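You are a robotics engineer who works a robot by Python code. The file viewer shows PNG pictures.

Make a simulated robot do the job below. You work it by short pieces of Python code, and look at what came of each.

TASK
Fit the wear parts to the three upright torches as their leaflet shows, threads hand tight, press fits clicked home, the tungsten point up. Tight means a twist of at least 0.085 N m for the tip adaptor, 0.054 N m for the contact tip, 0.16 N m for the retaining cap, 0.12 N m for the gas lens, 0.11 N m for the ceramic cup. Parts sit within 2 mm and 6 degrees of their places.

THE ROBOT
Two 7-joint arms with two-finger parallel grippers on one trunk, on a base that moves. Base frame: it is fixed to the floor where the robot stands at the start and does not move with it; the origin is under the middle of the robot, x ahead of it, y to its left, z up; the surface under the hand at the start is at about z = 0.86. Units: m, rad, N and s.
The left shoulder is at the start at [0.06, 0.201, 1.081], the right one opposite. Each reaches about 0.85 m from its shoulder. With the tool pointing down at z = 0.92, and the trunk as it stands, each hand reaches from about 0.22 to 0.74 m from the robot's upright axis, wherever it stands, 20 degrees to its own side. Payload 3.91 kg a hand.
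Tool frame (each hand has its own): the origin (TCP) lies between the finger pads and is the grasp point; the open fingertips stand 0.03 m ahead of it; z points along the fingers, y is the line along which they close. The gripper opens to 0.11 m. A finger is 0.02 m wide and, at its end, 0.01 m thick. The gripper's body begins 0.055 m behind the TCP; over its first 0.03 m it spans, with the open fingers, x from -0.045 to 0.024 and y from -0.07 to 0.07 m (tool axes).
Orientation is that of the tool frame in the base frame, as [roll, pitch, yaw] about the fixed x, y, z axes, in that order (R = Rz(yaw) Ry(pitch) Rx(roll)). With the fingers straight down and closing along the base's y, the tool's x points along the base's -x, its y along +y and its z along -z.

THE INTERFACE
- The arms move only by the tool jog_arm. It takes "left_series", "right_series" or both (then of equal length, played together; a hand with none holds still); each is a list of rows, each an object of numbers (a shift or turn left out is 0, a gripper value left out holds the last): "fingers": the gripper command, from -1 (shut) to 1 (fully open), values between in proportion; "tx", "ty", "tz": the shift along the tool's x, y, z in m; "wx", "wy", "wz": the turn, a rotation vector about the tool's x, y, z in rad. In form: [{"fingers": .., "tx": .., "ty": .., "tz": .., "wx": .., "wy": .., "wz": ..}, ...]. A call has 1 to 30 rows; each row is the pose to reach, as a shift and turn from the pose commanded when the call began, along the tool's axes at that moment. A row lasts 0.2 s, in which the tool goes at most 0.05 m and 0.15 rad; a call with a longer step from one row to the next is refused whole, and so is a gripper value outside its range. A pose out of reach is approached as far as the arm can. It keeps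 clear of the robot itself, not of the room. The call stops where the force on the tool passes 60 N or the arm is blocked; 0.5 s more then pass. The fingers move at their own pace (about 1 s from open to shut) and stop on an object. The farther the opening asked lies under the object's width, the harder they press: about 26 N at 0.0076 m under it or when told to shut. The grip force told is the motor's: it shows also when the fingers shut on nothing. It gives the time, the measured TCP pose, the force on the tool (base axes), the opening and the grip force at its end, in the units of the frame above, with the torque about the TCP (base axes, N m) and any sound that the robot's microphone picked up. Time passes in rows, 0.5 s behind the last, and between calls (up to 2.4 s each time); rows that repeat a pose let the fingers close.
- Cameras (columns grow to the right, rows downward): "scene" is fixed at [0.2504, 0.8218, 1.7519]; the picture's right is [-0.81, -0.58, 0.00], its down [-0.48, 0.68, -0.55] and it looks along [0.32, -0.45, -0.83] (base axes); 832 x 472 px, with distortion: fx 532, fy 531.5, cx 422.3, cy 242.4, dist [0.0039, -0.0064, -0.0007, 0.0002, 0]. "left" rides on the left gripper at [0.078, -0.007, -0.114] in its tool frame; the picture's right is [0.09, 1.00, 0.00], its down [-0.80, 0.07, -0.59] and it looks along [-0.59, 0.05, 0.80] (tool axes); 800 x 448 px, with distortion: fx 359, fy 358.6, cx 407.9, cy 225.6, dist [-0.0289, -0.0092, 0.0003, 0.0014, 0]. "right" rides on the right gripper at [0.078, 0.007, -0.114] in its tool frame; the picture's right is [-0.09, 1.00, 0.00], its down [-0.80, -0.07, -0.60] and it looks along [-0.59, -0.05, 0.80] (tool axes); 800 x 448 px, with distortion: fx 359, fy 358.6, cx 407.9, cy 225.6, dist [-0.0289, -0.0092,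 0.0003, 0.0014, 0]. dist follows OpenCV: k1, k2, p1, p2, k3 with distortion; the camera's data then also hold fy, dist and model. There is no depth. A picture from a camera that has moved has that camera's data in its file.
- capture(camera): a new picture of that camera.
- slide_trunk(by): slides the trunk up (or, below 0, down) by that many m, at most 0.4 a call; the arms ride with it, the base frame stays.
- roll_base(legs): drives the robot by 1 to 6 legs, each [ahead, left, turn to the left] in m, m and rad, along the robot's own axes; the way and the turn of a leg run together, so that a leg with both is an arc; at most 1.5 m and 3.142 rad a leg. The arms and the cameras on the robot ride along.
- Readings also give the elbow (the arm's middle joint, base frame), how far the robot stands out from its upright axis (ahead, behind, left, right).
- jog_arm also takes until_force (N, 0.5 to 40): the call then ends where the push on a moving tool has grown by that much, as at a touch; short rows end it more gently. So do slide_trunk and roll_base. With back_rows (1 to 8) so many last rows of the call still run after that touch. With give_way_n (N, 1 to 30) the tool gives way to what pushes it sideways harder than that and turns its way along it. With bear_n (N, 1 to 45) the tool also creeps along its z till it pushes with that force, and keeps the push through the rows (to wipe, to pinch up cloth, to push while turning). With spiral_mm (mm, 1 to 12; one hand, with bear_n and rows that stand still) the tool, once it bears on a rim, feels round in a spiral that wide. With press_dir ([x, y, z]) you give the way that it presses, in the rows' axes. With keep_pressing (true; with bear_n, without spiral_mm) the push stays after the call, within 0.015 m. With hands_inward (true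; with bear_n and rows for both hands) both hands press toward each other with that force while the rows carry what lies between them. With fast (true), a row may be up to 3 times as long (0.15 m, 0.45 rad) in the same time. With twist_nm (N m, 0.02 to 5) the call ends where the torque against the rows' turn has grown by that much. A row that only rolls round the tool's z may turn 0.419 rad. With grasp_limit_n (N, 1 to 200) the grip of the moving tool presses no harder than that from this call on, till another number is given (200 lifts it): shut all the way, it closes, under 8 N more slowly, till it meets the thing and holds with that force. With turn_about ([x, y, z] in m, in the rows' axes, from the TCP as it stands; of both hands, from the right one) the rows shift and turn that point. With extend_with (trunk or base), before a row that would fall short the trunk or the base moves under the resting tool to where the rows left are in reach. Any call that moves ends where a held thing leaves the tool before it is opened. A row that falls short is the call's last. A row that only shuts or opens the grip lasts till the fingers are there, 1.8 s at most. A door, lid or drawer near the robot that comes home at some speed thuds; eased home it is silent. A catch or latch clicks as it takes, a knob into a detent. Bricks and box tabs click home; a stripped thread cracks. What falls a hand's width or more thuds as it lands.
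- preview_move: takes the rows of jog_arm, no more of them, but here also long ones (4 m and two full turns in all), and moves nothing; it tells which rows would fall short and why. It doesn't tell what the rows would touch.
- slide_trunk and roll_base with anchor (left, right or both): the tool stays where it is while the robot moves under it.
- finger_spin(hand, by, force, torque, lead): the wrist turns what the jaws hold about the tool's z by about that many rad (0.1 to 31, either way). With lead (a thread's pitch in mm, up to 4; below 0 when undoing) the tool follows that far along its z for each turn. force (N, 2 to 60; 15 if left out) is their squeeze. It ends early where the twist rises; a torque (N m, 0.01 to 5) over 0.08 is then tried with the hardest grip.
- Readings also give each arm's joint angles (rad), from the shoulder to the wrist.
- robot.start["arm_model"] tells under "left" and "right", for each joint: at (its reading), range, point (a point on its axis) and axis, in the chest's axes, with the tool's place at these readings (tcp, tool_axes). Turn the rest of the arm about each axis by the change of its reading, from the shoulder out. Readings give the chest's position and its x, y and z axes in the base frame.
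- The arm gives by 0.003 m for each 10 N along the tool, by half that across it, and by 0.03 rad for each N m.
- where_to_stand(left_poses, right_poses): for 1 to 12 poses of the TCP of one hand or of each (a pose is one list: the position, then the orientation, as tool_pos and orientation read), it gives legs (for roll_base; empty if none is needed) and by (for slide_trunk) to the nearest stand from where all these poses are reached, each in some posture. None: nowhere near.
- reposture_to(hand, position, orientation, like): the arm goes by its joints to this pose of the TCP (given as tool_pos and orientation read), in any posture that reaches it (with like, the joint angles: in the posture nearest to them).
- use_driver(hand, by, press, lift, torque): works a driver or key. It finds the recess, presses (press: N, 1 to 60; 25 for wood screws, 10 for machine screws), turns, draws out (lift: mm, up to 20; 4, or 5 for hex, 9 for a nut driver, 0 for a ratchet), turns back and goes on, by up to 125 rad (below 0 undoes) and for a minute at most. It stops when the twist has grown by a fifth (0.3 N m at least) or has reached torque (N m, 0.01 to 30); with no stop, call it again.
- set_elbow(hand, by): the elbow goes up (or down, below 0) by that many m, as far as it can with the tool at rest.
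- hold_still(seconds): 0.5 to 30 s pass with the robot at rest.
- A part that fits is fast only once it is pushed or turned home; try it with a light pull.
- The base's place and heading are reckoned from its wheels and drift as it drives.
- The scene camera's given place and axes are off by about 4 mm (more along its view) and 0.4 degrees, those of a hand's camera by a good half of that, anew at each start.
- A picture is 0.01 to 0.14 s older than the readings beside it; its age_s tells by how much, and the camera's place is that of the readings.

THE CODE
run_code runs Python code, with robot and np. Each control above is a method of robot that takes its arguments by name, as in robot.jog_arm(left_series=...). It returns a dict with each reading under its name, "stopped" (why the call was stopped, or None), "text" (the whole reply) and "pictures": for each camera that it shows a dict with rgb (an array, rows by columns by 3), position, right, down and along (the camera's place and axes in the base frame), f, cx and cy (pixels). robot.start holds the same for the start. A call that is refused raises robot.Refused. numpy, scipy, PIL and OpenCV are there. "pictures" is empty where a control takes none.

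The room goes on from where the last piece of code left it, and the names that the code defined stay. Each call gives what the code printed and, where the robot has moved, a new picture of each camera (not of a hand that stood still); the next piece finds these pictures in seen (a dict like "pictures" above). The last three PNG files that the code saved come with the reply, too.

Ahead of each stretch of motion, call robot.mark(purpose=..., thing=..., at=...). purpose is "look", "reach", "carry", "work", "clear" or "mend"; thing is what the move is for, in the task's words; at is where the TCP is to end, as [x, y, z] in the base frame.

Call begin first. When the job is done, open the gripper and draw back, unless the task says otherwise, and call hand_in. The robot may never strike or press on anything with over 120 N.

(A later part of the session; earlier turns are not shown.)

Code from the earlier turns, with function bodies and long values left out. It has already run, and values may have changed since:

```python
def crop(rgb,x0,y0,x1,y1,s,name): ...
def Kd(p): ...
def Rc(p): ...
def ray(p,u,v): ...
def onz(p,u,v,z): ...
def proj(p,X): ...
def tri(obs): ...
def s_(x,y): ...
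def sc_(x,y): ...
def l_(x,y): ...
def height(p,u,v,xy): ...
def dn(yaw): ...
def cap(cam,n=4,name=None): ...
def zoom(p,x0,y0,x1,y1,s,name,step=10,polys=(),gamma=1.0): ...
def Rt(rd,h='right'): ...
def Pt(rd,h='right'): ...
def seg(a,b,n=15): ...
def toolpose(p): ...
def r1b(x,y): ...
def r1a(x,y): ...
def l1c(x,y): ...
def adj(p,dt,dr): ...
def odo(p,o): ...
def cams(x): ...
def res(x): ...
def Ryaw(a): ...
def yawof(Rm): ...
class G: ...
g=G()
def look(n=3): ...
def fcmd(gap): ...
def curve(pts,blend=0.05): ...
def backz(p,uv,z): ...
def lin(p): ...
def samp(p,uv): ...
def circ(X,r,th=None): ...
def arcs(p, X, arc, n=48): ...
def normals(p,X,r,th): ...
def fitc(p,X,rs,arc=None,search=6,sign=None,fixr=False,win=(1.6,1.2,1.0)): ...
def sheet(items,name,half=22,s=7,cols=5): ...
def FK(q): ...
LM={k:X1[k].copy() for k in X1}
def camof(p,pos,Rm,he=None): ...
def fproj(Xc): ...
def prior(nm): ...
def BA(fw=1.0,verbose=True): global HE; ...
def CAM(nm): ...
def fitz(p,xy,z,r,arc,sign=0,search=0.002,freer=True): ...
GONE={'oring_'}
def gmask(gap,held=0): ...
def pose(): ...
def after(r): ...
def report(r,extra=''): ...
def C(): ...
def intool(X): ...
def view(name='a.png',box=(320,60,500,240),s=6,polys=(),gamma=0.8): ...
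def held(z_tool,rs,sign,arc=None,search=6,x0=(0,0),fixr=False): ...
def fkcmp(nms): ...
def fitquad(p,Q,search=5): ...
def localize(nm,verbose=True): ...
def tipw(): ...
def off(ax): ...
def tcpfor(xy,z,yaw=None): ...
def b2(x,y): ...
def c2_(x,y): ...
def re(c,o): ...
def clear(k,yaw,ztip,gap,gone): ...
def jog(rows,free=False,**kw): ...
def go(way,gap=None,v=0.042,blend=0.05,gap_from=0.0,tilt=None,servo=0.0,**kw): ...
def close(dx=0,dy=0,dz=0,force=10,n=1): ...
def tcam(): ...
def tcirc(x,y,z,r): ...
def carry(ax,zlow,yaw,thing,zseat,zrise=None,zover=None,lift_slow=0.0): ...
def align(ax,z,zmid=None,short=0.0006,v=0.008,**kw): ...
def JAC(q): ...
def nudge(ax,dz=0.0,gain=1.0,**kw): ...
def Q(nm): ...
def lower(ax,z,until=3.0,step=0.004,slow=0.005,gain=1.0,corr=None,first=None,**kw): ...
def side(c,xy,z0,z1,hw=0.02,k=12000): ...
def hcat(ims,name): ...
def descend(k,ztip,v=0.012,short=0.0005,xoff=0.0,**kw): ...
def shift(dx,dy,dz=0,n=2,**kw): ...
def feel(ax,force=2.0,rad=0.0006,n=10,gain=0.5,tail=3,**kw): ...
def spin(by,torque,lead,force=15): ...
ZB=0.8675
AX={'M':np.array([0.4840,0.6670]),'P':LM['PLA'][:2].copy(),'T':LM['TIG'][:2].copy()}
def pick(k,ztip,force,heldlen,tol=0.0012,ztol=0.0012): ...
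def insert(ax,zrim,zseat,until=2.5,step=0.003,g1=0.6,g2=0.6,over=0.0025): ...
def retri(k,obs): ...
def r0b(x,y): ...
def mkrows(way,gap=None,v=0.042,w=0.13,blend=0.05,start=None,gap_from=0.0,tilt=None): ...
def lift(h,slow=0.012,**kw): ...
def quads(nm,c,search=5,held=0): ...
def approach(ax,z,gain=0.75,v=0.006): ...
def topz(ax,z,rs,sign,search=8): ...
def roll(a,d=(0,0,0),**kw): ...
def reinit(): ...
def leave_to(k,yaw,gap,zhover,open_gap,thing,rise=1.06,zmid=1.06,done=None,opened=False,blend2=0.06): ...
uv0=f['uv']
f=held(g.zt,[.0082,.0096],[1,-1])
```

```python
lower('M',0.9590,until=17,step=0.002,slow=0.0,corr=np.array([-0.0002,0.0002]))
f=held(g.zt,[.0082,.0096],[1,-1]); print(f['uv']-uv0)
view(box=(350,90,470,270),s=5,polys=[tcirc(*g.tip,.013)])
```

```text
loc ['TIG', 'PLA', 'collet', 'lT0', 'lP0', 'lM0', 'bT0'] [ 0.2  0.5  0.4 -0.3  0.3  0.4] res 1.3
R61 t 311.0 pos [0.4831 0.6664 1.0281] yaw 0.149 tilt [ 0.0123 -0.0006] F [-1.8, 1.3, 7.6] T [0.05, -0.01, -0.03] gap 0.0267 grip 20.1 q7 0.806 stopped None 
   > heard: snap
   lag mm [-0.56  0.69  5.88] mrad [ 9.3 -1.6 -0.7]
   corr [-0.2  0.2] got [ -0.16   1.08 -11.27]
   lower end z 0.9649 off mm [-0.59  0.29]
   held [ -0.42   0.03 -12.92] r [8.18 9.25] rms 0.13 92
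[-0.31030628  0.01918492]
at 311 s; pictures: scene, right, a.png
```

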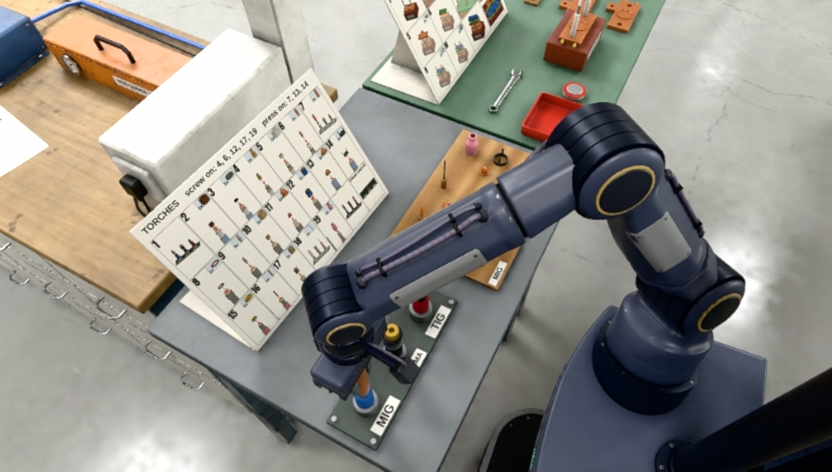

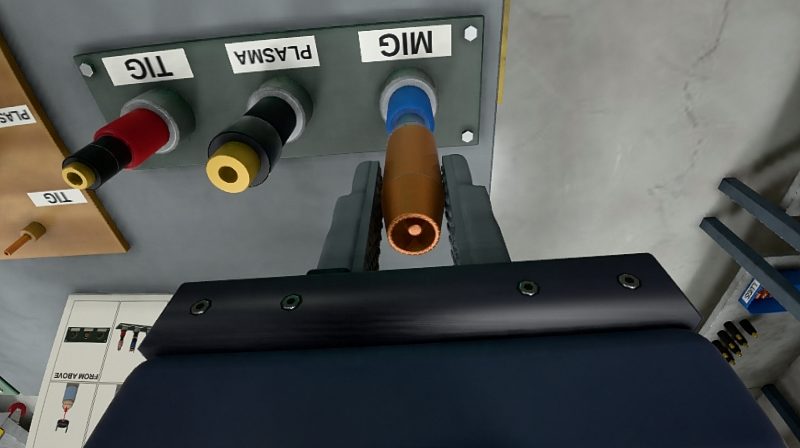

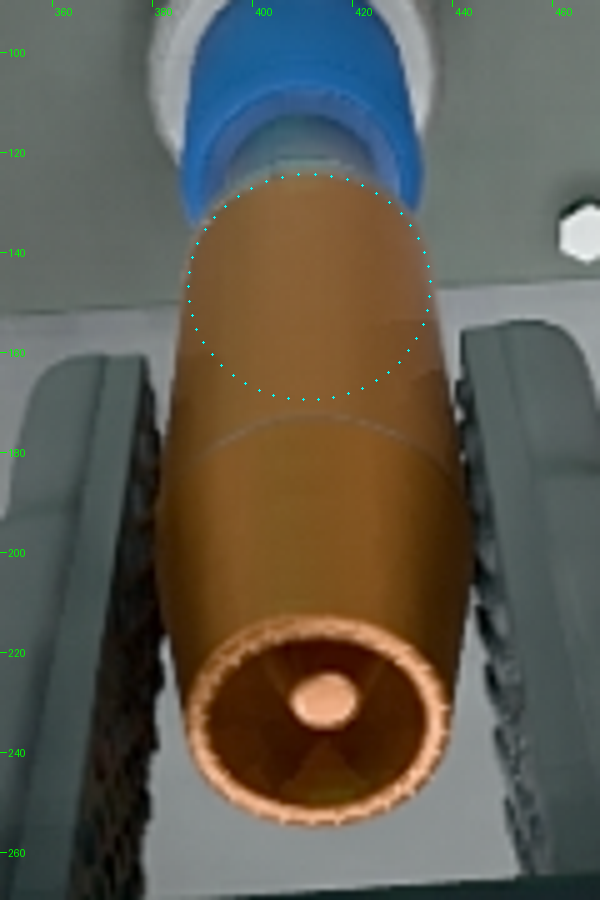

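```python
def pull(extra=0.002,thing=''):
    z0=pose()[0][2]; up=max(0,z0-g.cp[2])+extra
    robot.mark(purpose='work',thing='light pull to check '+thing,at=[float(a) for a in pose()[0]])
    rows=[dict(zip(('tx','ty','tz'),map(float,g.cR.T@[0,0,up*s]))) for s in (0.5,0.85,1,1,1)]
    r=jog(rows); print('   rose mm',round((pose()[0][2]-z0)*1e3,2)); return r
pull(0.002,'the gas nozzle'); off('M')
f=held(g.zt,[.0082,.0096],[1,-1]); print(f['uv']-uv0)
```

```text
loc ['TIG', 'PLA', 'collet', 'lT0', 'lP0', 'lM0', 'bT0'] [-0.1  0.5 -0.1 -1.   0.   0.3] res 0.9
R62 t 312.0 pos [0.4833 0.6664 1.0281] yaw 0.148 tilt [0.0094 0.0013] F [0.2, 2.4, -9.5] T [0.14, 0.01, 0.02] gap 0.0267 grip 20.3 q7 0.808 stopped None 
   > right_mean force: [0.12, 2.27, -8.71]
   lag mm [-0.36  0.71 -2.01] mrad [ 6.4  0.3 -1.5]
   rose mm -0.01
   lower end z 0.9649 off mm [-0.51  0.14]
   held [ -0.4    0.03 -12.92] r [8.18 9.27] rms 0.12 91
[-0.31176293 -0.00999041]
at 312 s; pictures: scene
```

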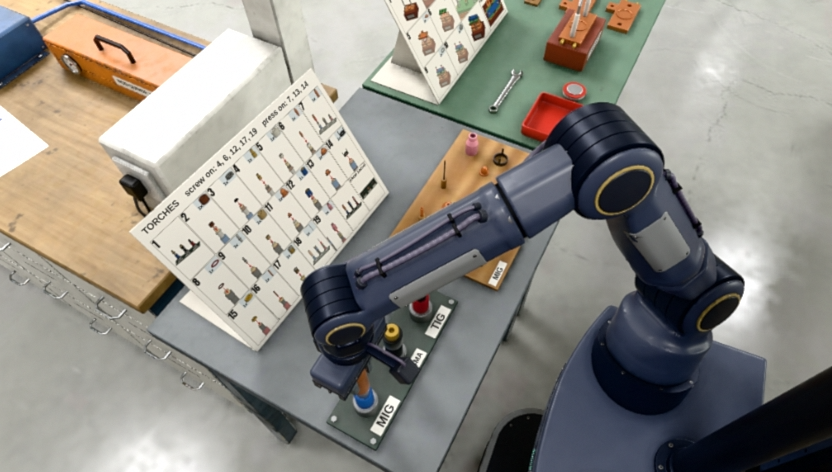

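```python
leave_to('oring',-0.8,0.043,ZB+0.03+0.018,0.043,'red O-ring (step 8)',rise=1.115,zmid=1.02,done='gas nozzle')
c=C(); f=fitc(c,np.r_[LM['oring'][:2],0.8707],[.0119,.0146],arc={0:[-60,60],1:[100,260]},search=4); print(f['X'],f['r'],LM['oring'])
f2=fitz(c,f['X'],ZB,f['r'][1],[-60,60],1,0.002,False); print('bottom',f2['z'])
view(box=(360,110,470,210),s=8,polys=[f['pts'],f2['pts']])
Ln=cap('left',6); zoom(Ln,130,140,245,245,8,'b.png',10)
```

```text
loc ['yellow', 'oring'] [-0.3  0.6 -0.1  0.1  0.2  0.3] res 0.4
R63 t 318.8 pos [0.4974 0.0566 0.9167] yaw -0.802 tilt [ 0.004  -0.0007] F [-0.7, -0.9, -0.4] T [-0.01, -0.03, -0.02] gap 0.0435 grip 0.0 q7 0.103 stopped None 
   lag mm [-3.54 -0.13  1.25] mrad [ 1.  -1.7 -2.2]
   err mm [-3.54 -0.13  1.25] rows 20
[0.50089024 0.05669208 0.8707    ] [0.01184947 0.01488082] [0.50090475 0.05670327 0.87072277]
bottom 0.8674535226408684
at 319 s; pictures: scene, right, a.png, b.png
```

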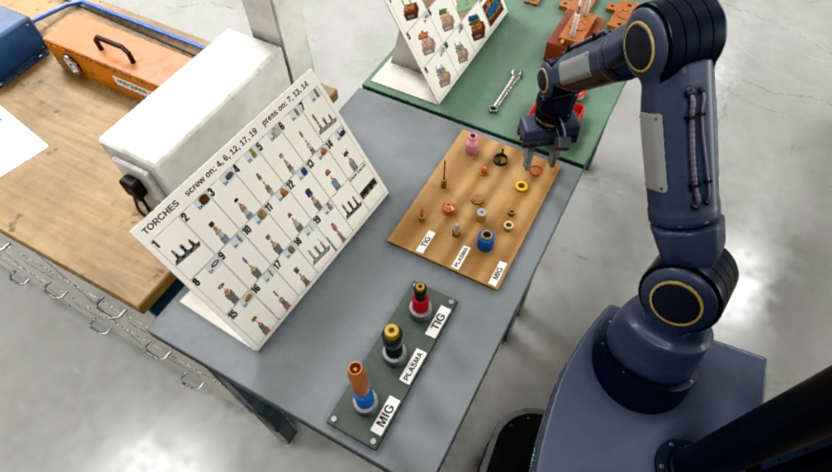

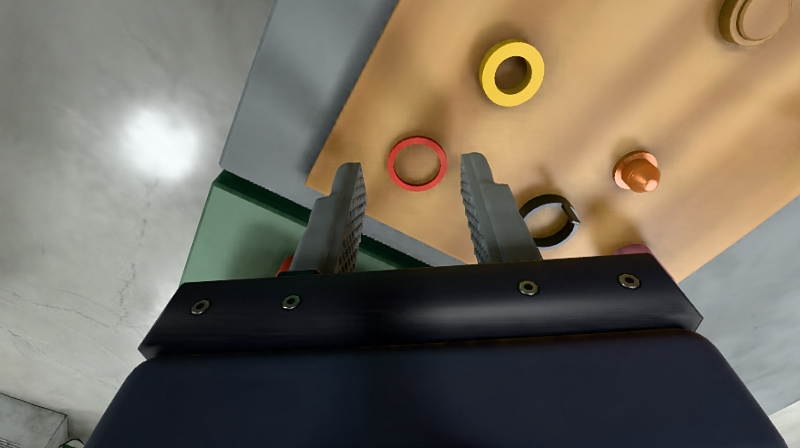

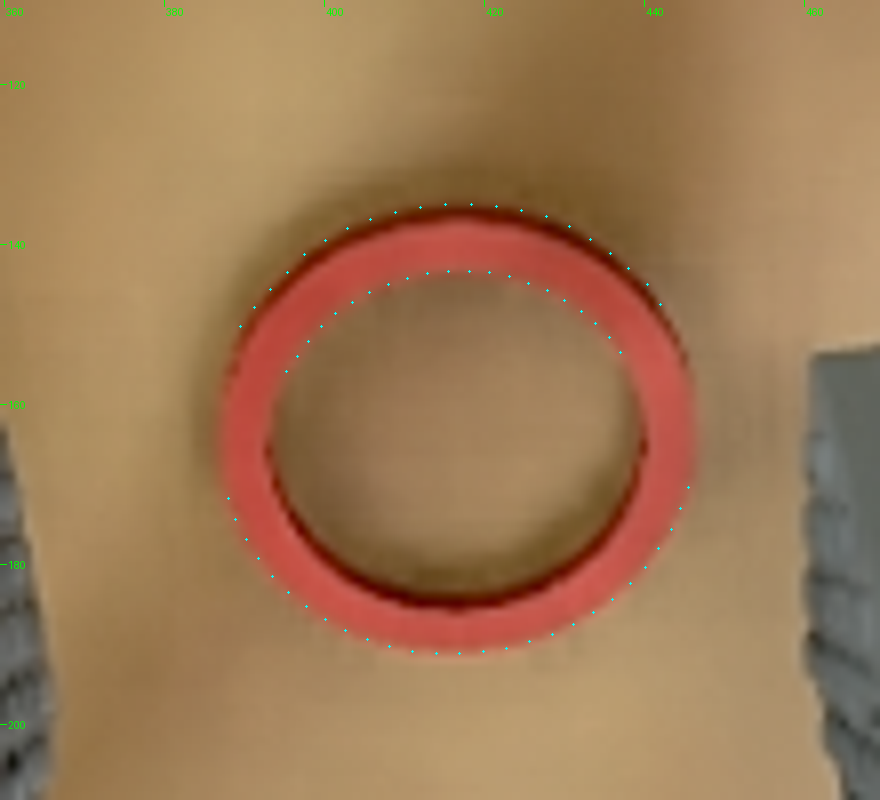

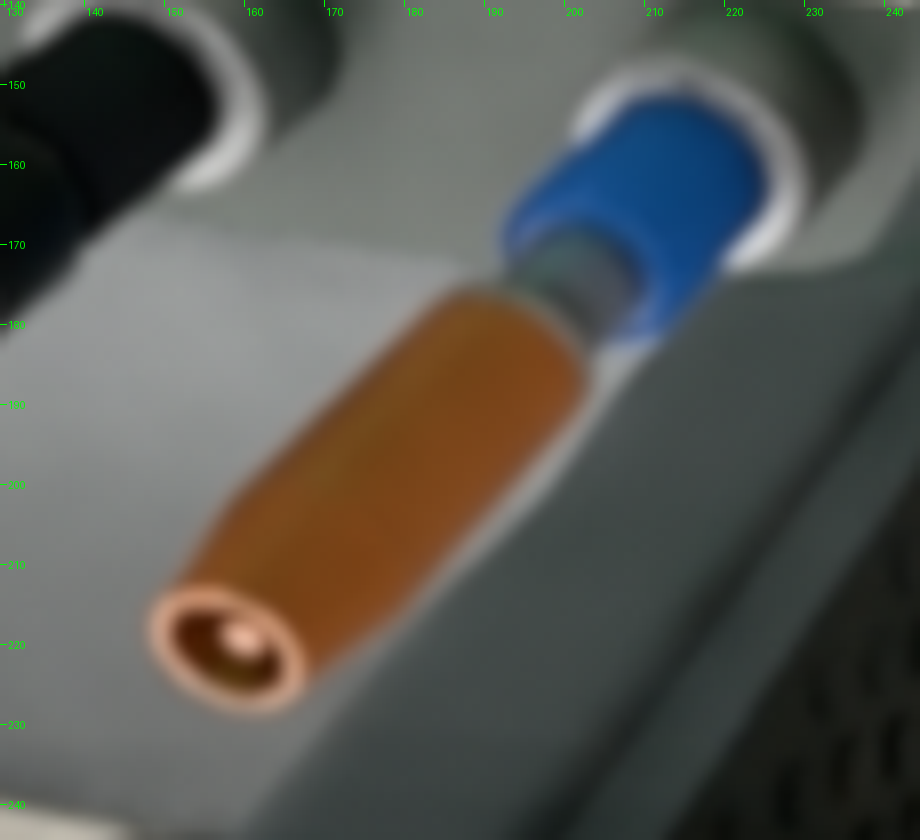

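```python
AX['o']=f['X'][:2].copy(); g.tip=np.array([0,0,0.030])
e=tipw(); d=(AX['o']-e[:2])*0.75; D=e[2]-ZB
ds=[0.003,0.008,0.0125,D-0.004,D-0.0025,D-0.0012,D,D+0.001,D+0.002]
rows=[dict(zip(('tx','ty','tz'),map(float,g.cR.T@np.r_[d*min(1,(i+1)/2),-x]))) for i,x in enumerate(ds)]
jog(rows,until_force=2.5); off('o'); print(np.round(intool(LM['oring'])*1e3,2))
view(box=(340,120,490,230),s=7)
```

```text
loc ['yellow', 'oring'] [ 0.3  0.1  0.   0.1 -0.1 -0.1] res 0.4
R64 t 321.1 pos [0.5018 0.0576 0.8981] yaw -0.802 tilt [ 0.0038 -0.0009] F [-0.7, -0.6, -0.1] T [0.02, 0.04, 0.0] gap 0.0435 grip 0.1 q7 0.091 stopped stopped in row 9 (right hand): the force on the tool changed by as much as was asked; the commanded pose now lies on the row's line, as far along as the tool got 
   > stopped in row 9 (right hand): the force on the tool changed by as much as was asked; the commanded pose now lies on the row's line, as far along as the tool got
   lag mm [-1.18  0.9   0.  ] mrad [ 0.8 -1.8 -1.7]
   lower end z 0.8681 off mm [0.96 1.01]
[-0.05 -1.36 27.39]
at 321 s; pictures: scene, right, a.png
```

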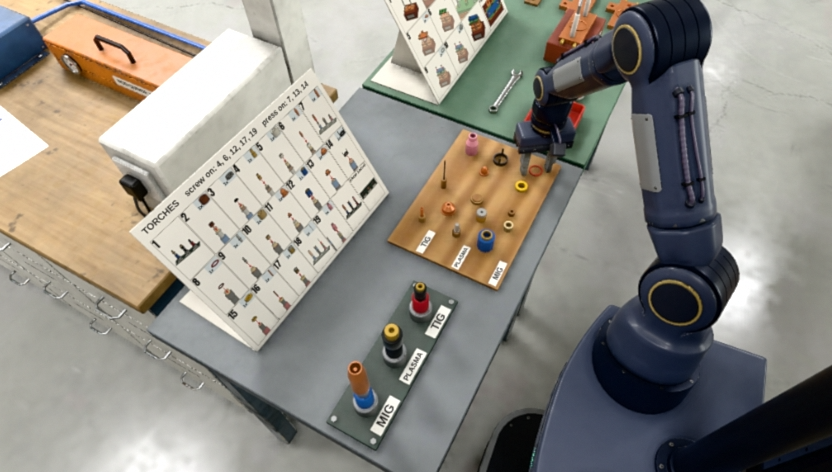

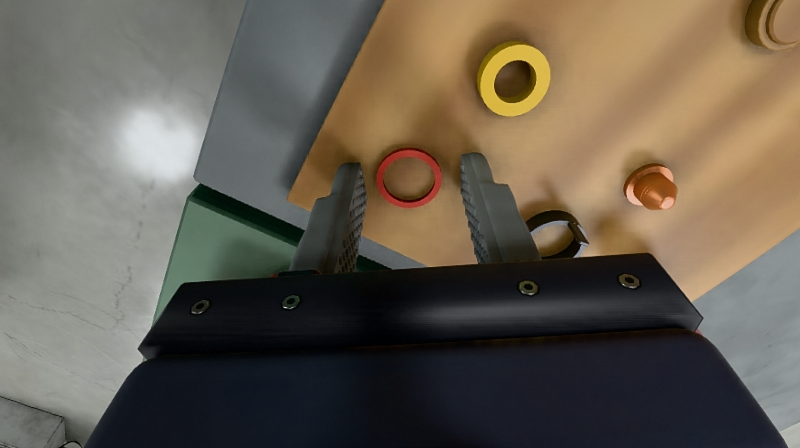

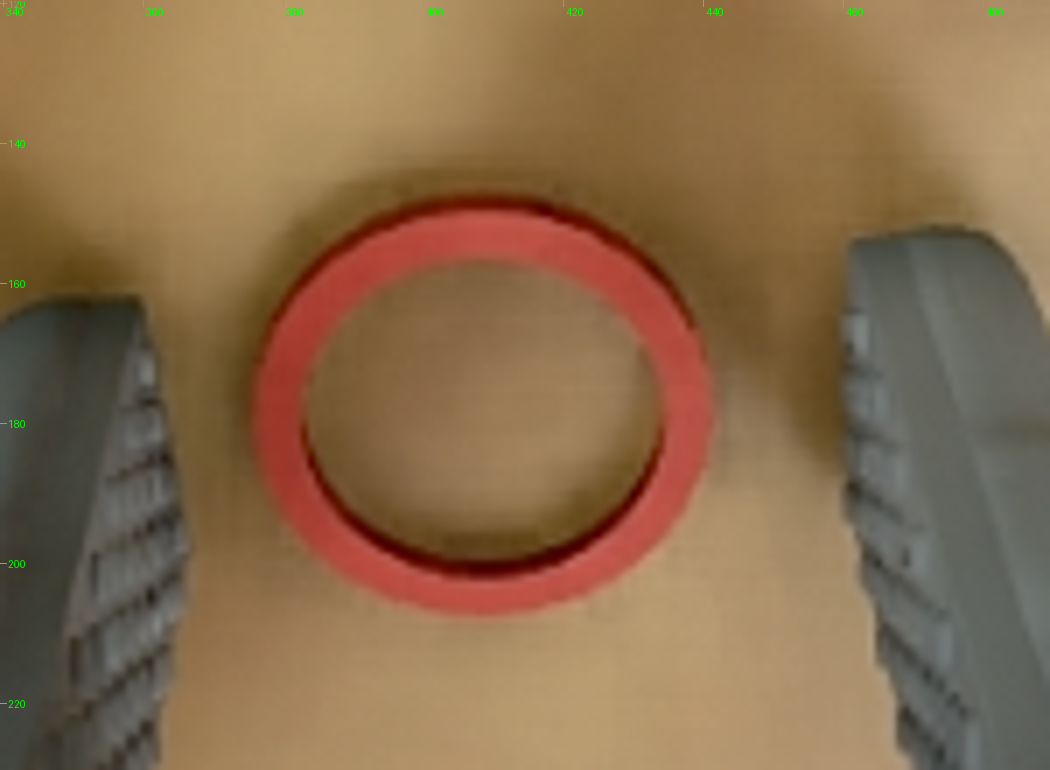

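```python
GONE.add('oring'); g.held=0.002
close(force=9)
g.zt=pose()[0][2]-0.8707; g.zb=pose()[0][2]-ZB
ARC={0:[-60,60],1:[135,225]}
f=held(g.zt,[.01185,.0149],[0,0],arc=ARC,fixr=True); uv0=f['uv']
robot.mark(purpose='carry',thing='O-ring onto the plasma torch',at=[0.496,0.5727,0.996])
lift(0.04,slow=0.004)
f=held(g.zt,[.01185,.0149],[0,0],arc=ARC,fixr=True); print(f['uv']-uv0)
view(box=(350,130,480,230),s=7,polys=[f['pts']])
hcat([side(CAM(n),AX['P'],0.94,0.995,0.022,k=11000) for n in ('R28','R33','R61')],'b.png')
```

```text
loc ['yellow'] [-0.  -0.4 -0.  -0.1  0.   0. ] res 0.1
R65 t 322.8 pos [0.5018 0.0577 0.8978] yaw -0.802 tilt [0.0054 0.0047] F [-0.4, -0.3, -0.7] T [0.03, -0.02, 0.01] gap 0.0294 grip 8.3 q7 0.094 stopped None 
   > right_mean force: [0.09, -0.02, 0.2]
   lag mm [-1.2   1.05 -0.28] mrad [ 2.4  3.7 -2.3]
   held [ 2.49 -0.18 27.14] r [11.85 14.9 ] rms 0.21 26
   loc ['yellow'] [-0.4  1.  -0.1  0.4  0.3  0.3] res 0.4
R66 t 324.3 pos [0.501  0.0562 0.9377] yaw -0.802 tilt [0.0069 0.004 ] F [-0.4, -0.3, 1.0] T [0.02, 0.02, -0.01] gap 0.0294 grip 7.9 q7 0.134 stopped None 
   lag mm [-2.05 -0.45 -0.38] mrad [ 3.9  3.  -2.5]
   held [-0.76  0.19 27.14] r [11.85 14.9 ] rms 0.15 35
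[1.40284418 6.23498447]
at 324 s; pictures: scene, right, a.png, b.png
```

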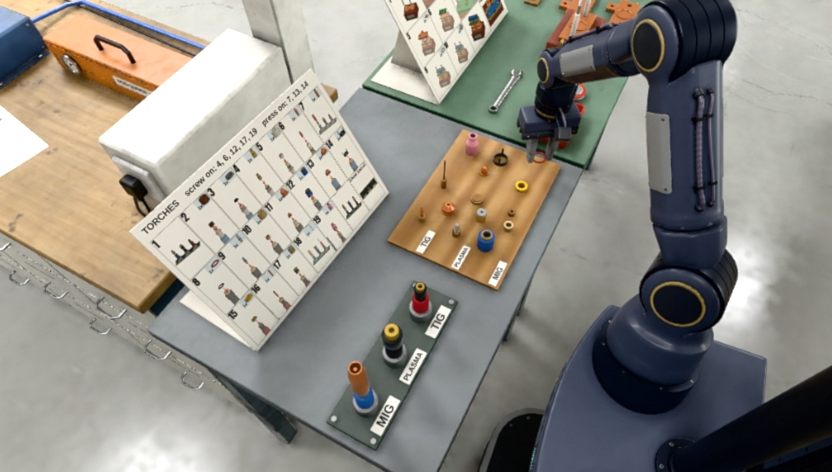

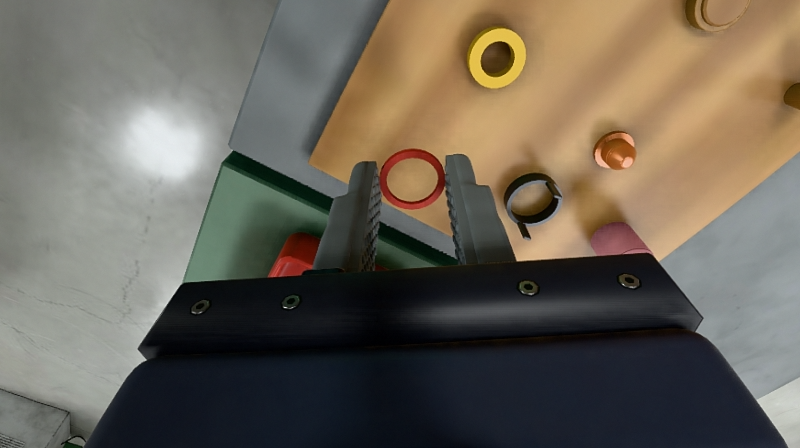

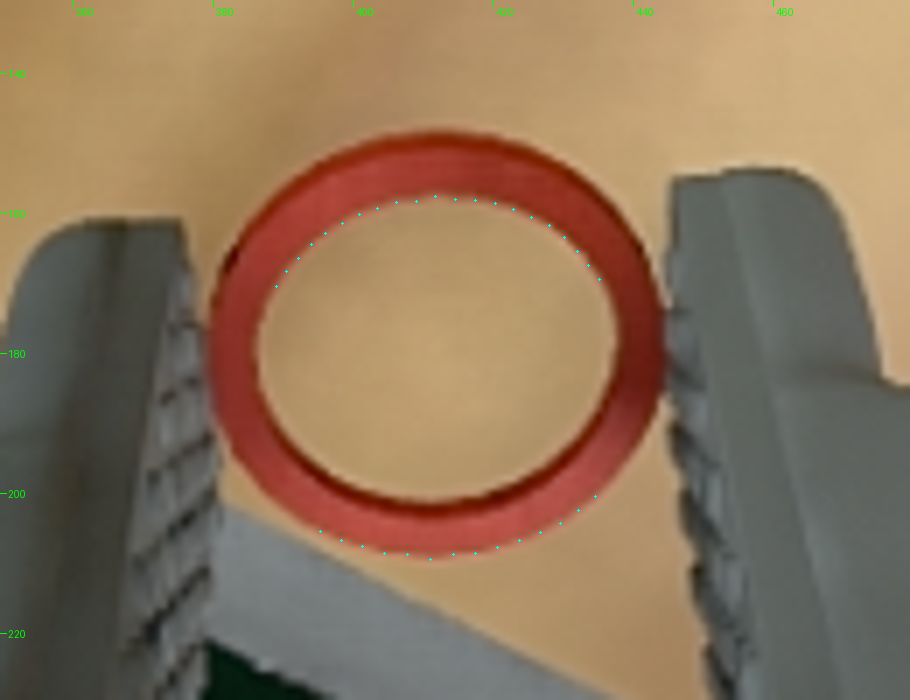

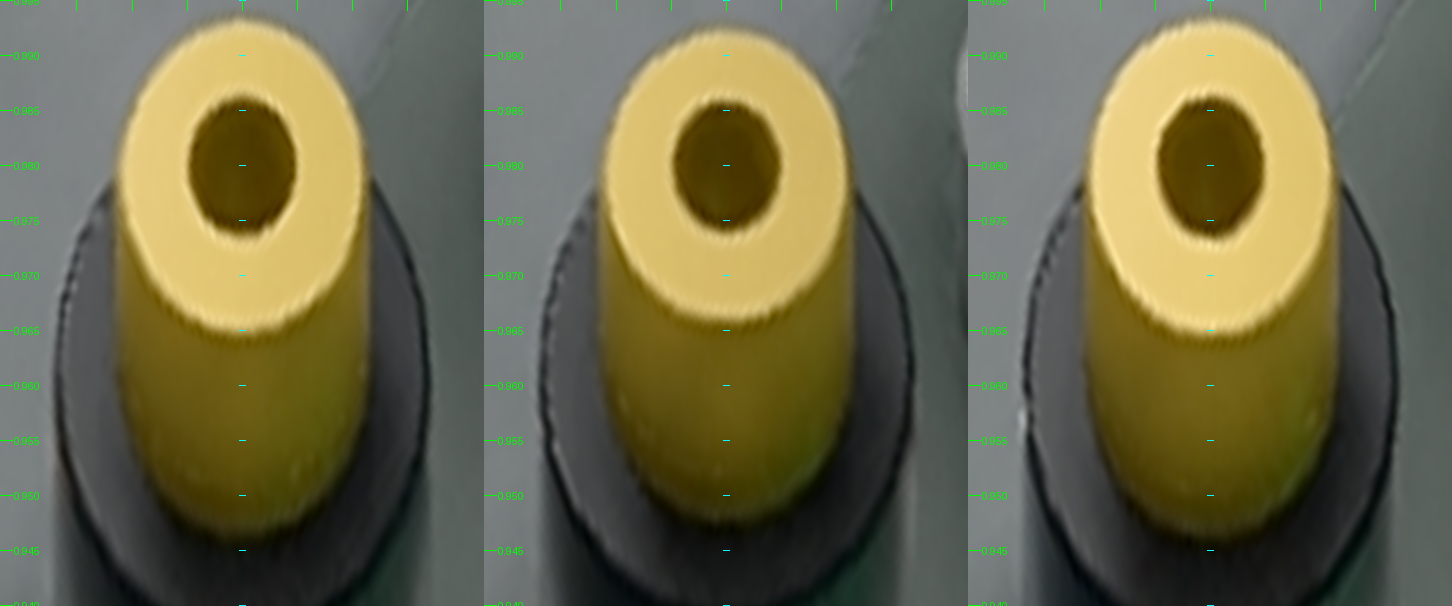

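```python
g.tip=np.array([-0.00075,0.00015,g.zb]); uv0=f['uv']; g.cp=g.cp+0.6*(pose()[0]-g.cp)
carry('P',0.993,0.13,'O-ring onto the plasma torch',0.9625,zrise=1.02)
f=held(g.zt,[.01185,.0149],[0,0],arc=ARC,fixr=True,search=1.5,x0=g.tip[:2]); print(f['uv']-uv0)
view(box=(350,110,480,230),s=7,polys=[f['pts'],proj(C(),circ(np.r_[AX['P'],0.9801],.0108))[::2]])
```

```text
loc ['shield', 'TIG', 'collet', 'lT0', 'lP0', 'lM0', 'bP0', 'bT0'] [-0.7 -0.8  0.1 -0.1  0.1 -0.4] res 2.0
R67 t 328.9 pos [0.4974 0.5717 1.026 ] yaw 0.128 tilt [0.0065 0.0007] F [-0.4, -0.1, -0.1] T [0.02, -0.04, 0.03] gap 0.0294 grip 8.4 q7 0.703 stopped None 
   lag mm [ 2.09 -0.76  2.71] mrad [ 3.5 -0.3 -2. ]
   err mm [ 2.09 -0.76  2.71] rows 17
   lower end z 0.9957 off mm [ 2.07 -0.57]
   held [-0.74  0.18 27.14] r [11.85 14.9 ] rms 0.16 34
[-0.03810438 -0.03415123]
at 329 s; pictures: scene, right, a.png
```

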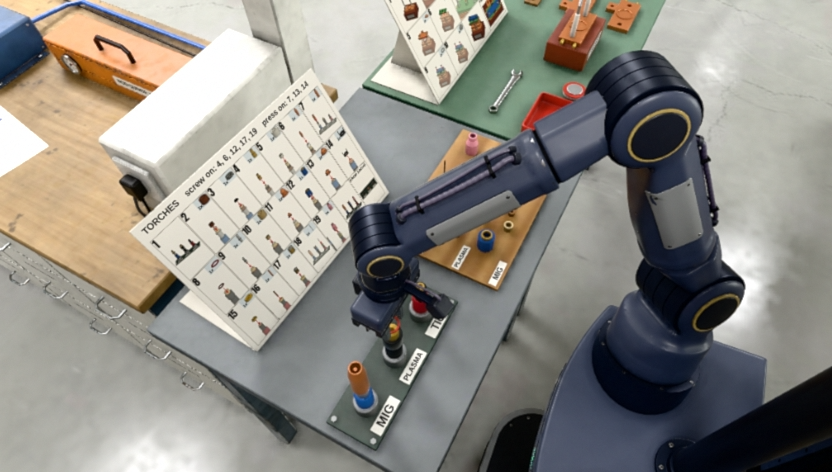

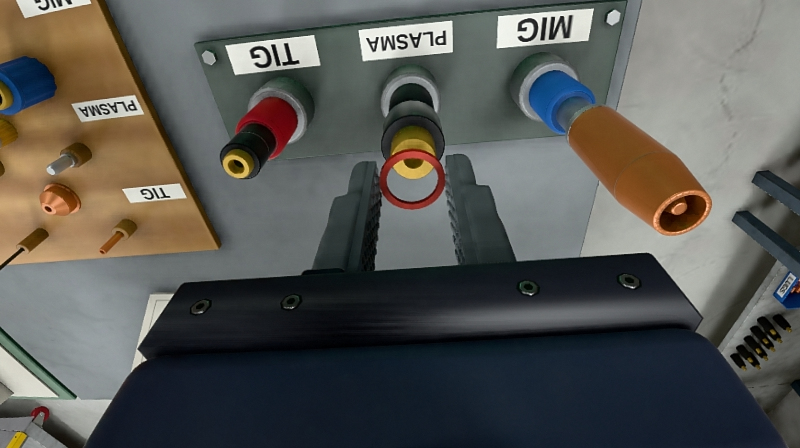

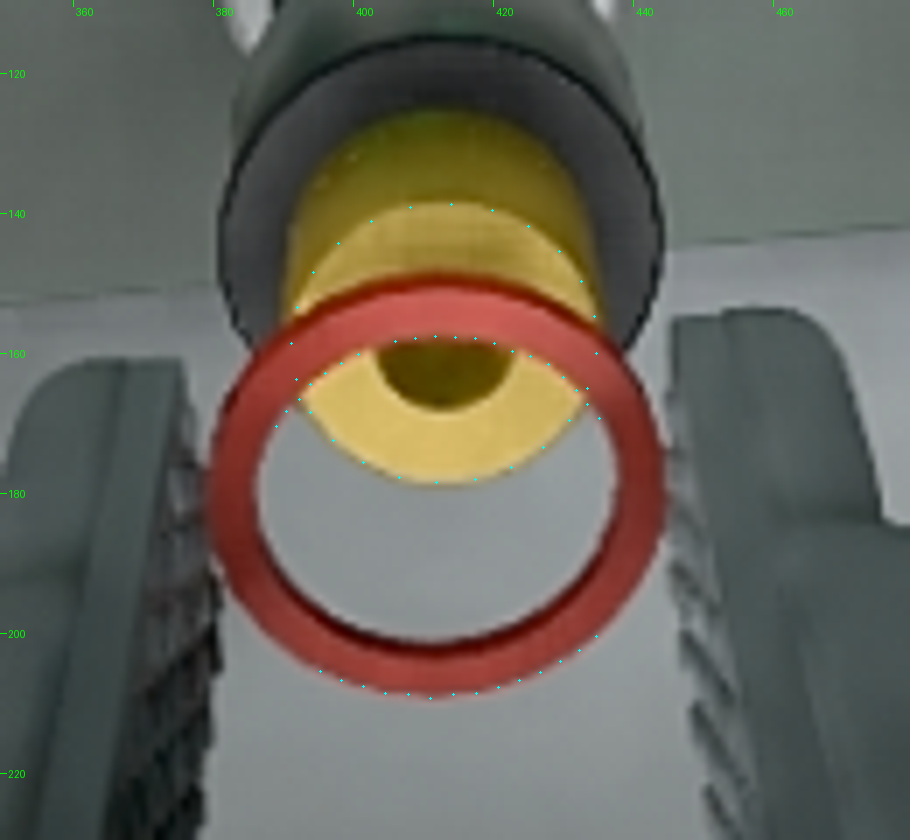

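```python
approach('P',0.9840,gain=0.45,v=0.005)
view(box=(350,120,480,230),s=7,polys=[proj(C(),circ(np.r_[AX['P'],0.9801],.0108))[::2]])
```

```text
loc ['shield', 'TIG', 'collet', 'lT0', 'lP0', 'lM0', 'bP0', 'bT0'] [-0.7 -0.3  0.1 -0.3  0.6  0.3] res 2.3
R68 t 329.9 pos [0.4971 0.5726 1.0124] yaw 0.128 tilt [0.0064 0.0011] F [0.0, 0.2, -0.4] T [0.0, 0.02, -0.01] gap 0.0294 grip 7.7 q7 0.705 stopped None 
   lag mm [ 2.46 -0.01  0.37] mrad [ 3.4  0.1 -1.9]
   lower end z 0.9821 off mm [1.81 0.32]
at 330 s; pictures: scene, right, a.png
```

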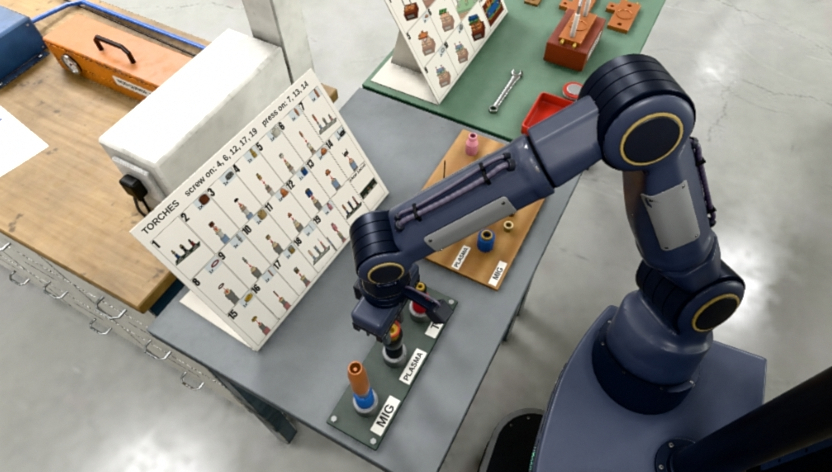

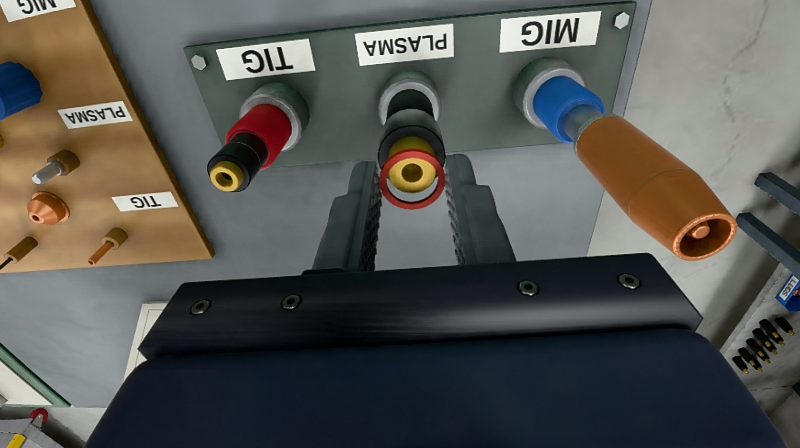

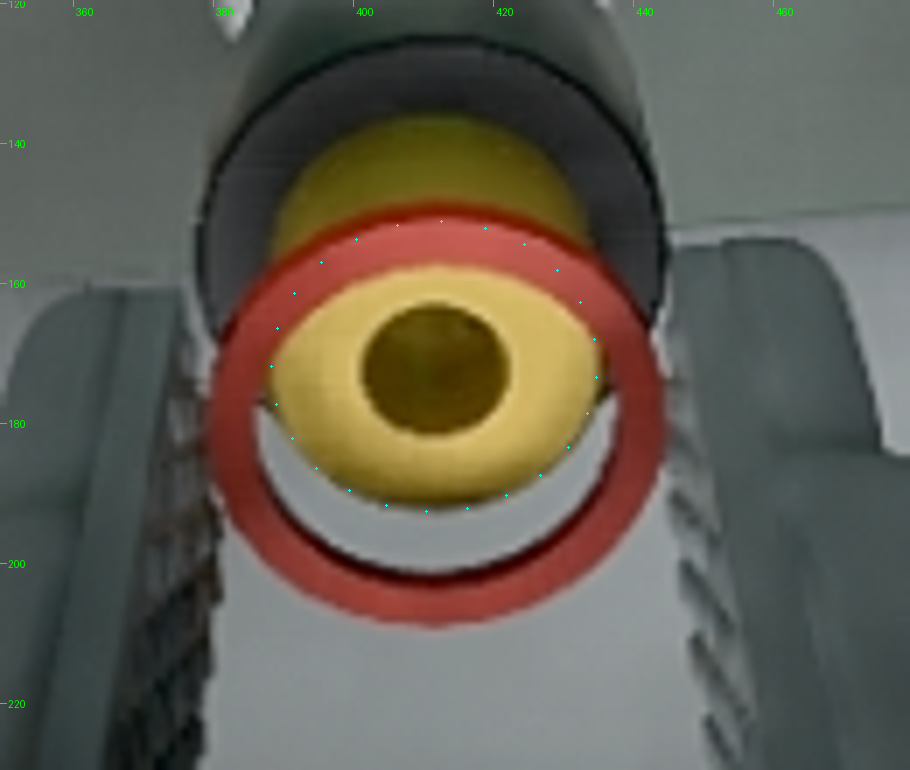

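```python
o=nudge('P',0.0007,gain=0.9)
view(box=(350,120,480,230),s=7,polys=[proj(C(),circ(np.r_[AX['P'],0.9801],.0108))[::2]])
```

```text
loc ['shield', 'TIG', 'collet', 'lT0', 'lP0', 'lM0', 'bP0', 'bT0'] [ 0.1 -0.9 -0.6 -0.1 -0.2  0.6] res 1.9
R69 t 330.5 pos [0.4945 0.5726 1.0117] yaw 0.129 tilt [0.0064 0.    ] F [-0.2, -0.9, 0.9] T [0.01, 0.0, -0.03] gap 0.0294 grip 7.8 q7 0.71 stopped None 
   lag mm [1.45 0.24 0.32] mrad [ 3.4 -1.  -1.4]
   corr [-1.63 -0.29] got [-2.61 -0.04 -0.75]
   lower end z 0.9813 off mm [-0.8   0.28]
at 330 s; pictures: scene, a.png
```

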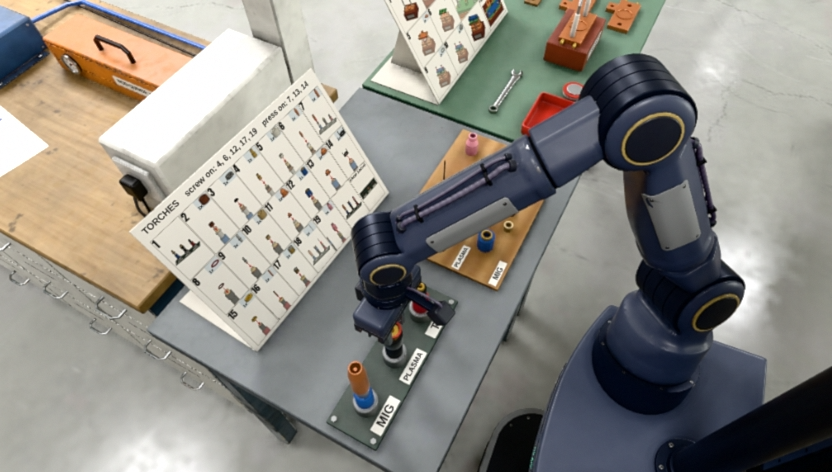

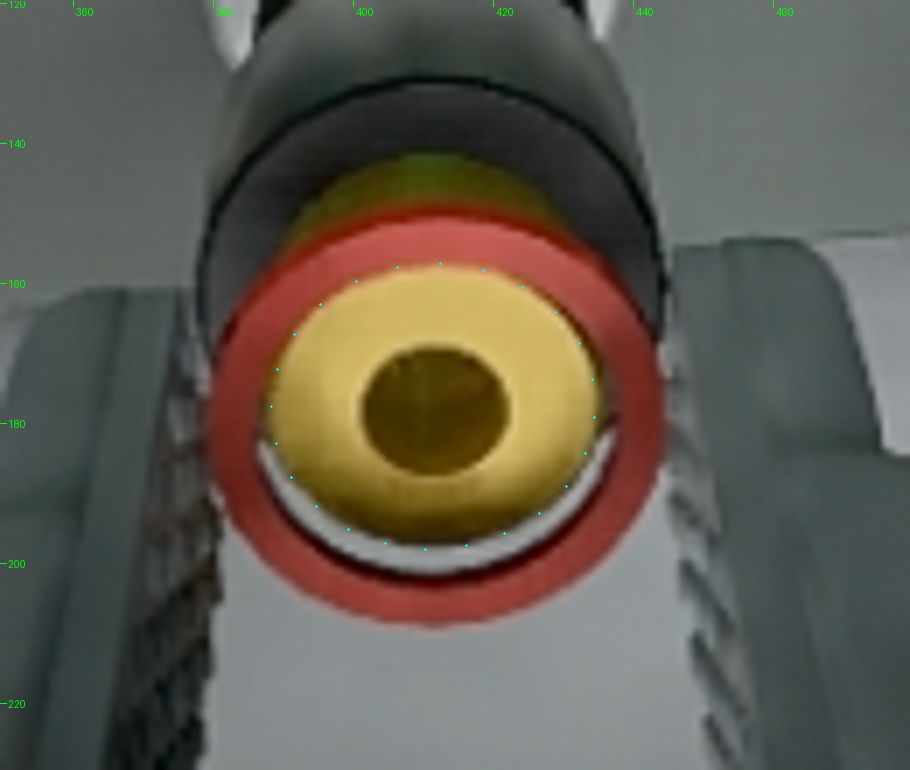

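```python
fb=fitc(C(),np.r_[AX['P'],0.9801],[.0048],sign=[1],search=3); print('boss',np.round((fb['X'][:2]-AX['P'])*1e3,2),np.round(intool(fb['X'])*1e3,2))
fr=held(g.zb,[.01185],[-1],arc=[130,230],fixr=True,search=1.5,x0=g.tip[:2])
fr2=held(g.zb,[.0149],[0],arc=[-50,50],fixr=True,search=1.0,x0=g.tip[:2])
```

```text
boss [-0.03  0.09] [-1.48 -0.15 31.56]
   held [-1.36 -0.3  30.34] r [11.85] rms 0.07 17
   held [-2.02  0.25 30.34] r [14.9] rms 0.07 17
at 330 s; pictures: none, as the robot has not moved
```

```python
g.tip=np.array([-0.0014,0.0001,g.zb]); off('P')
lower('P',0.9770,until=2.0,step=0.0015,gain=0.8)
f=held(g.zt,[.01185,.0149],[0,0],arc=ARC,fixr=True,search=2,x0=(-0.00075,0.00015)); print(f['uv']-uv0)
view(box=(350,120,480,230),s=7)
```

```text
lower end z 0.9813 off mm [-0.15  0.32]
   loc ['shield', 'TIG', 'collet', 'lT0', 'lP0', 'lM0', 'bP0', 'bT0'] [-0.6 -0.2 -0.7  0.1  0.3  0.4] res 1.6
R70 t 331.4 pos [0.4951 0.5725 1.0077] yaw 0.128 tilt [0.0062 0.001 ] F [0.1, -1.5, 0.0] T [-0.01, 0.0, 0.02] gap 0.0294 grip 8.1 q7 0.709 stopped None 
   lag mm [1.88 0.41 0.64] mrad [ 3.2  0.  -1.8]
   corr [ 0.12 -0.25] got [ 0.52 -0.09 -4.  ]
   lower end z 0.9773 off mm [0.37 0.22]
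   held [-1.22 -0.84 27.14] r [11.85 14.9 ] rms 0.23 29
[-2.16298078  1.06476821]
at 331 s; pictures: scene, right, a.png
```

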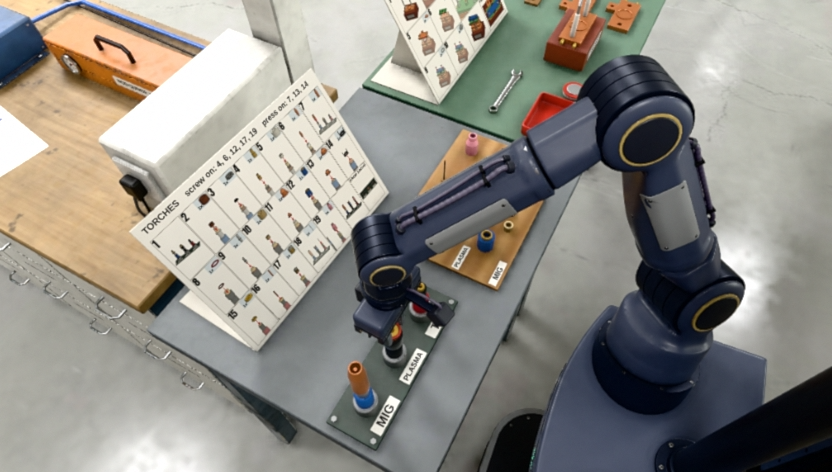

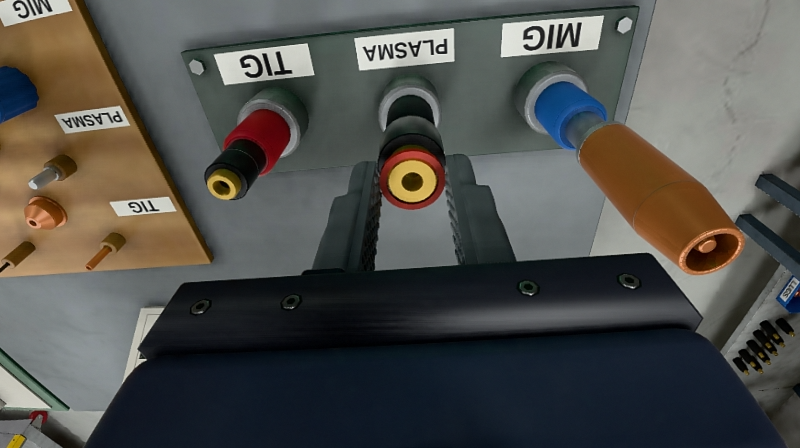

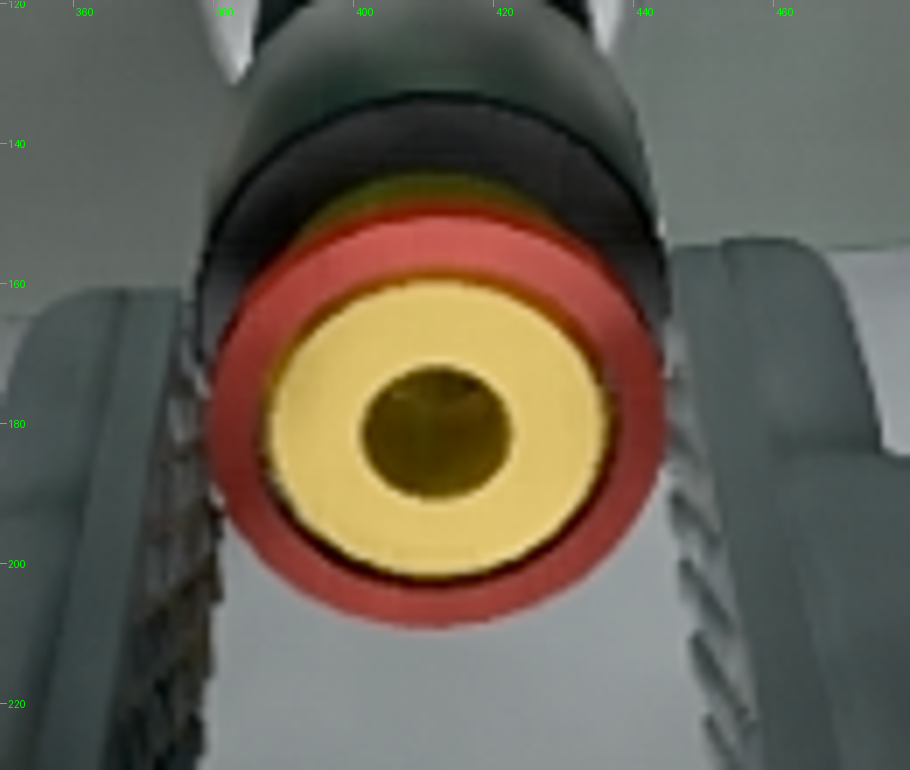

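```python
r=lower('P',0.9690,until=2.5,step=0.002,slow=0,gain=0.7)
if not r['stopped']: lower('P',0.9590,until=2.5,step=0.002,slow=0.006,gain=0.7)
view(box=(350,120,480,240),s=7)
```

```text
loc ['shield', 'TIG', 'lT0', 'lP0', 'lM0', 'bP0', 'bT0'] [-0.4 -0.1 -0.7  0.2  0.8  0.1] res 1.9
R71 t 332.5 pos [0.495  0.5725 1.0059] yaw 0.128 tilt [0.0058 0.0006] F [1.5, -0.1, -0.6] T [-0.05, 0.0, -0.03] gap 0.0294 grip 8.3 q7 0.71 stopped stopped in row 3 (right hand): the force on the tool changed by as much as was asked; the commanded pose now lies on the row's line, as far along as the tool got 
   > stopped in row 3 (right hand): the force on the tool changed by as much as was asked; the commanded pose now lies on the row's line, as far along as the tool got
   lag mm [2.13 0.56 0.  ] mrad [ 2.8 -0.4 -1.8]
   corr [-0.26 -0.16] got [-0.   -0.01 -1.73]
   lower end z 0.9756 off mm [0.37 0.21]
at 333 s; pictures: scene, a.png
```

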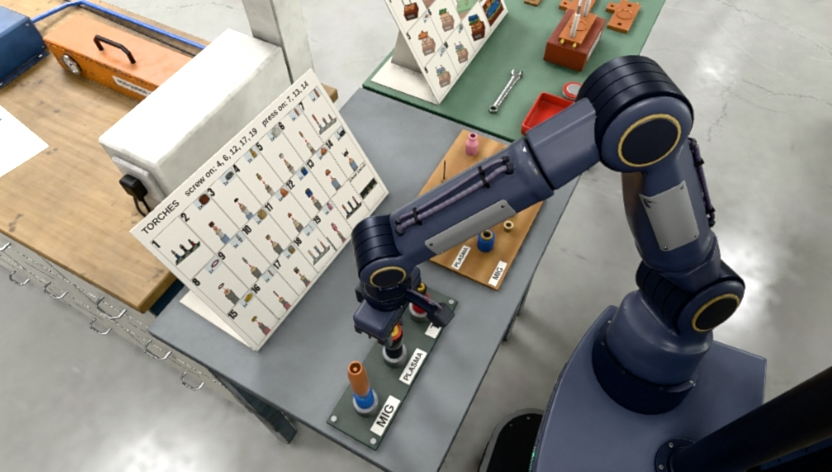

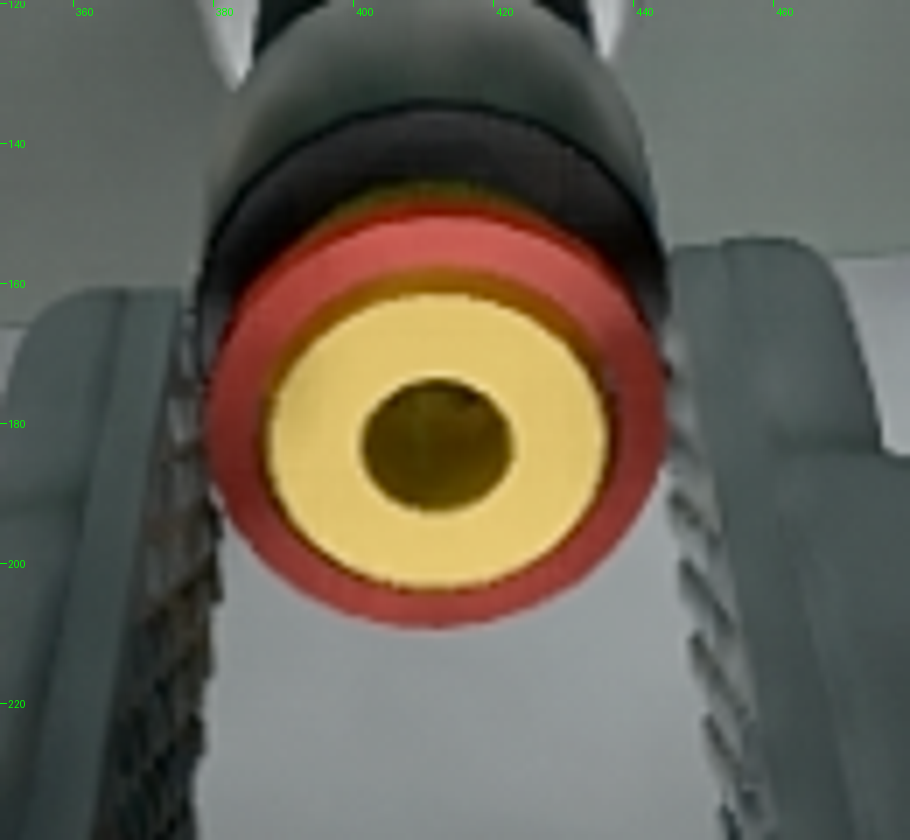

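```python
r=lower('P',0.9590,until=4,step=0.002,slow=0.006,gain=0.9)
view(box=(350,120,480,240),s=7)
```

```text
loc ['shield', 'TIG', 'collet', 'lT0', 'lP0', 'lM0', 'bP0', 'bT0'] [-0.1  0.   0.2  0.3  0.2  0.7] res 1.4
R72 t 334.9 pos [0.4951 0.5725 0.9946] yaw 0.128 tilt [0.0059 0.0012] F [0.3, 0.7, 1.0] T [0.0, -0.02, -0.01] gap 0.0294 grip 8.3 q7 0.71 stopped stopped in row 9 (right hand): the force on the tool changed by as much as was asked; the commanded pose now lies on the row's line, as far along as the tool got 
   > stopped in row 9 (right hand): the force on the tool changed by as much as was asked; the commanded pose now lies on the row's line, as far along as the tool got
   lag mm [2.55 0.8  0.  ] mrad [ 2.9  0.2 -1.7]
   corr [-0.33 -0.19] got [  0.07   0.06 -11.31]
   lower end z 0.9643 off mm [0.44 0.27]
at 335 s; pictures: scene, right, a.png
```

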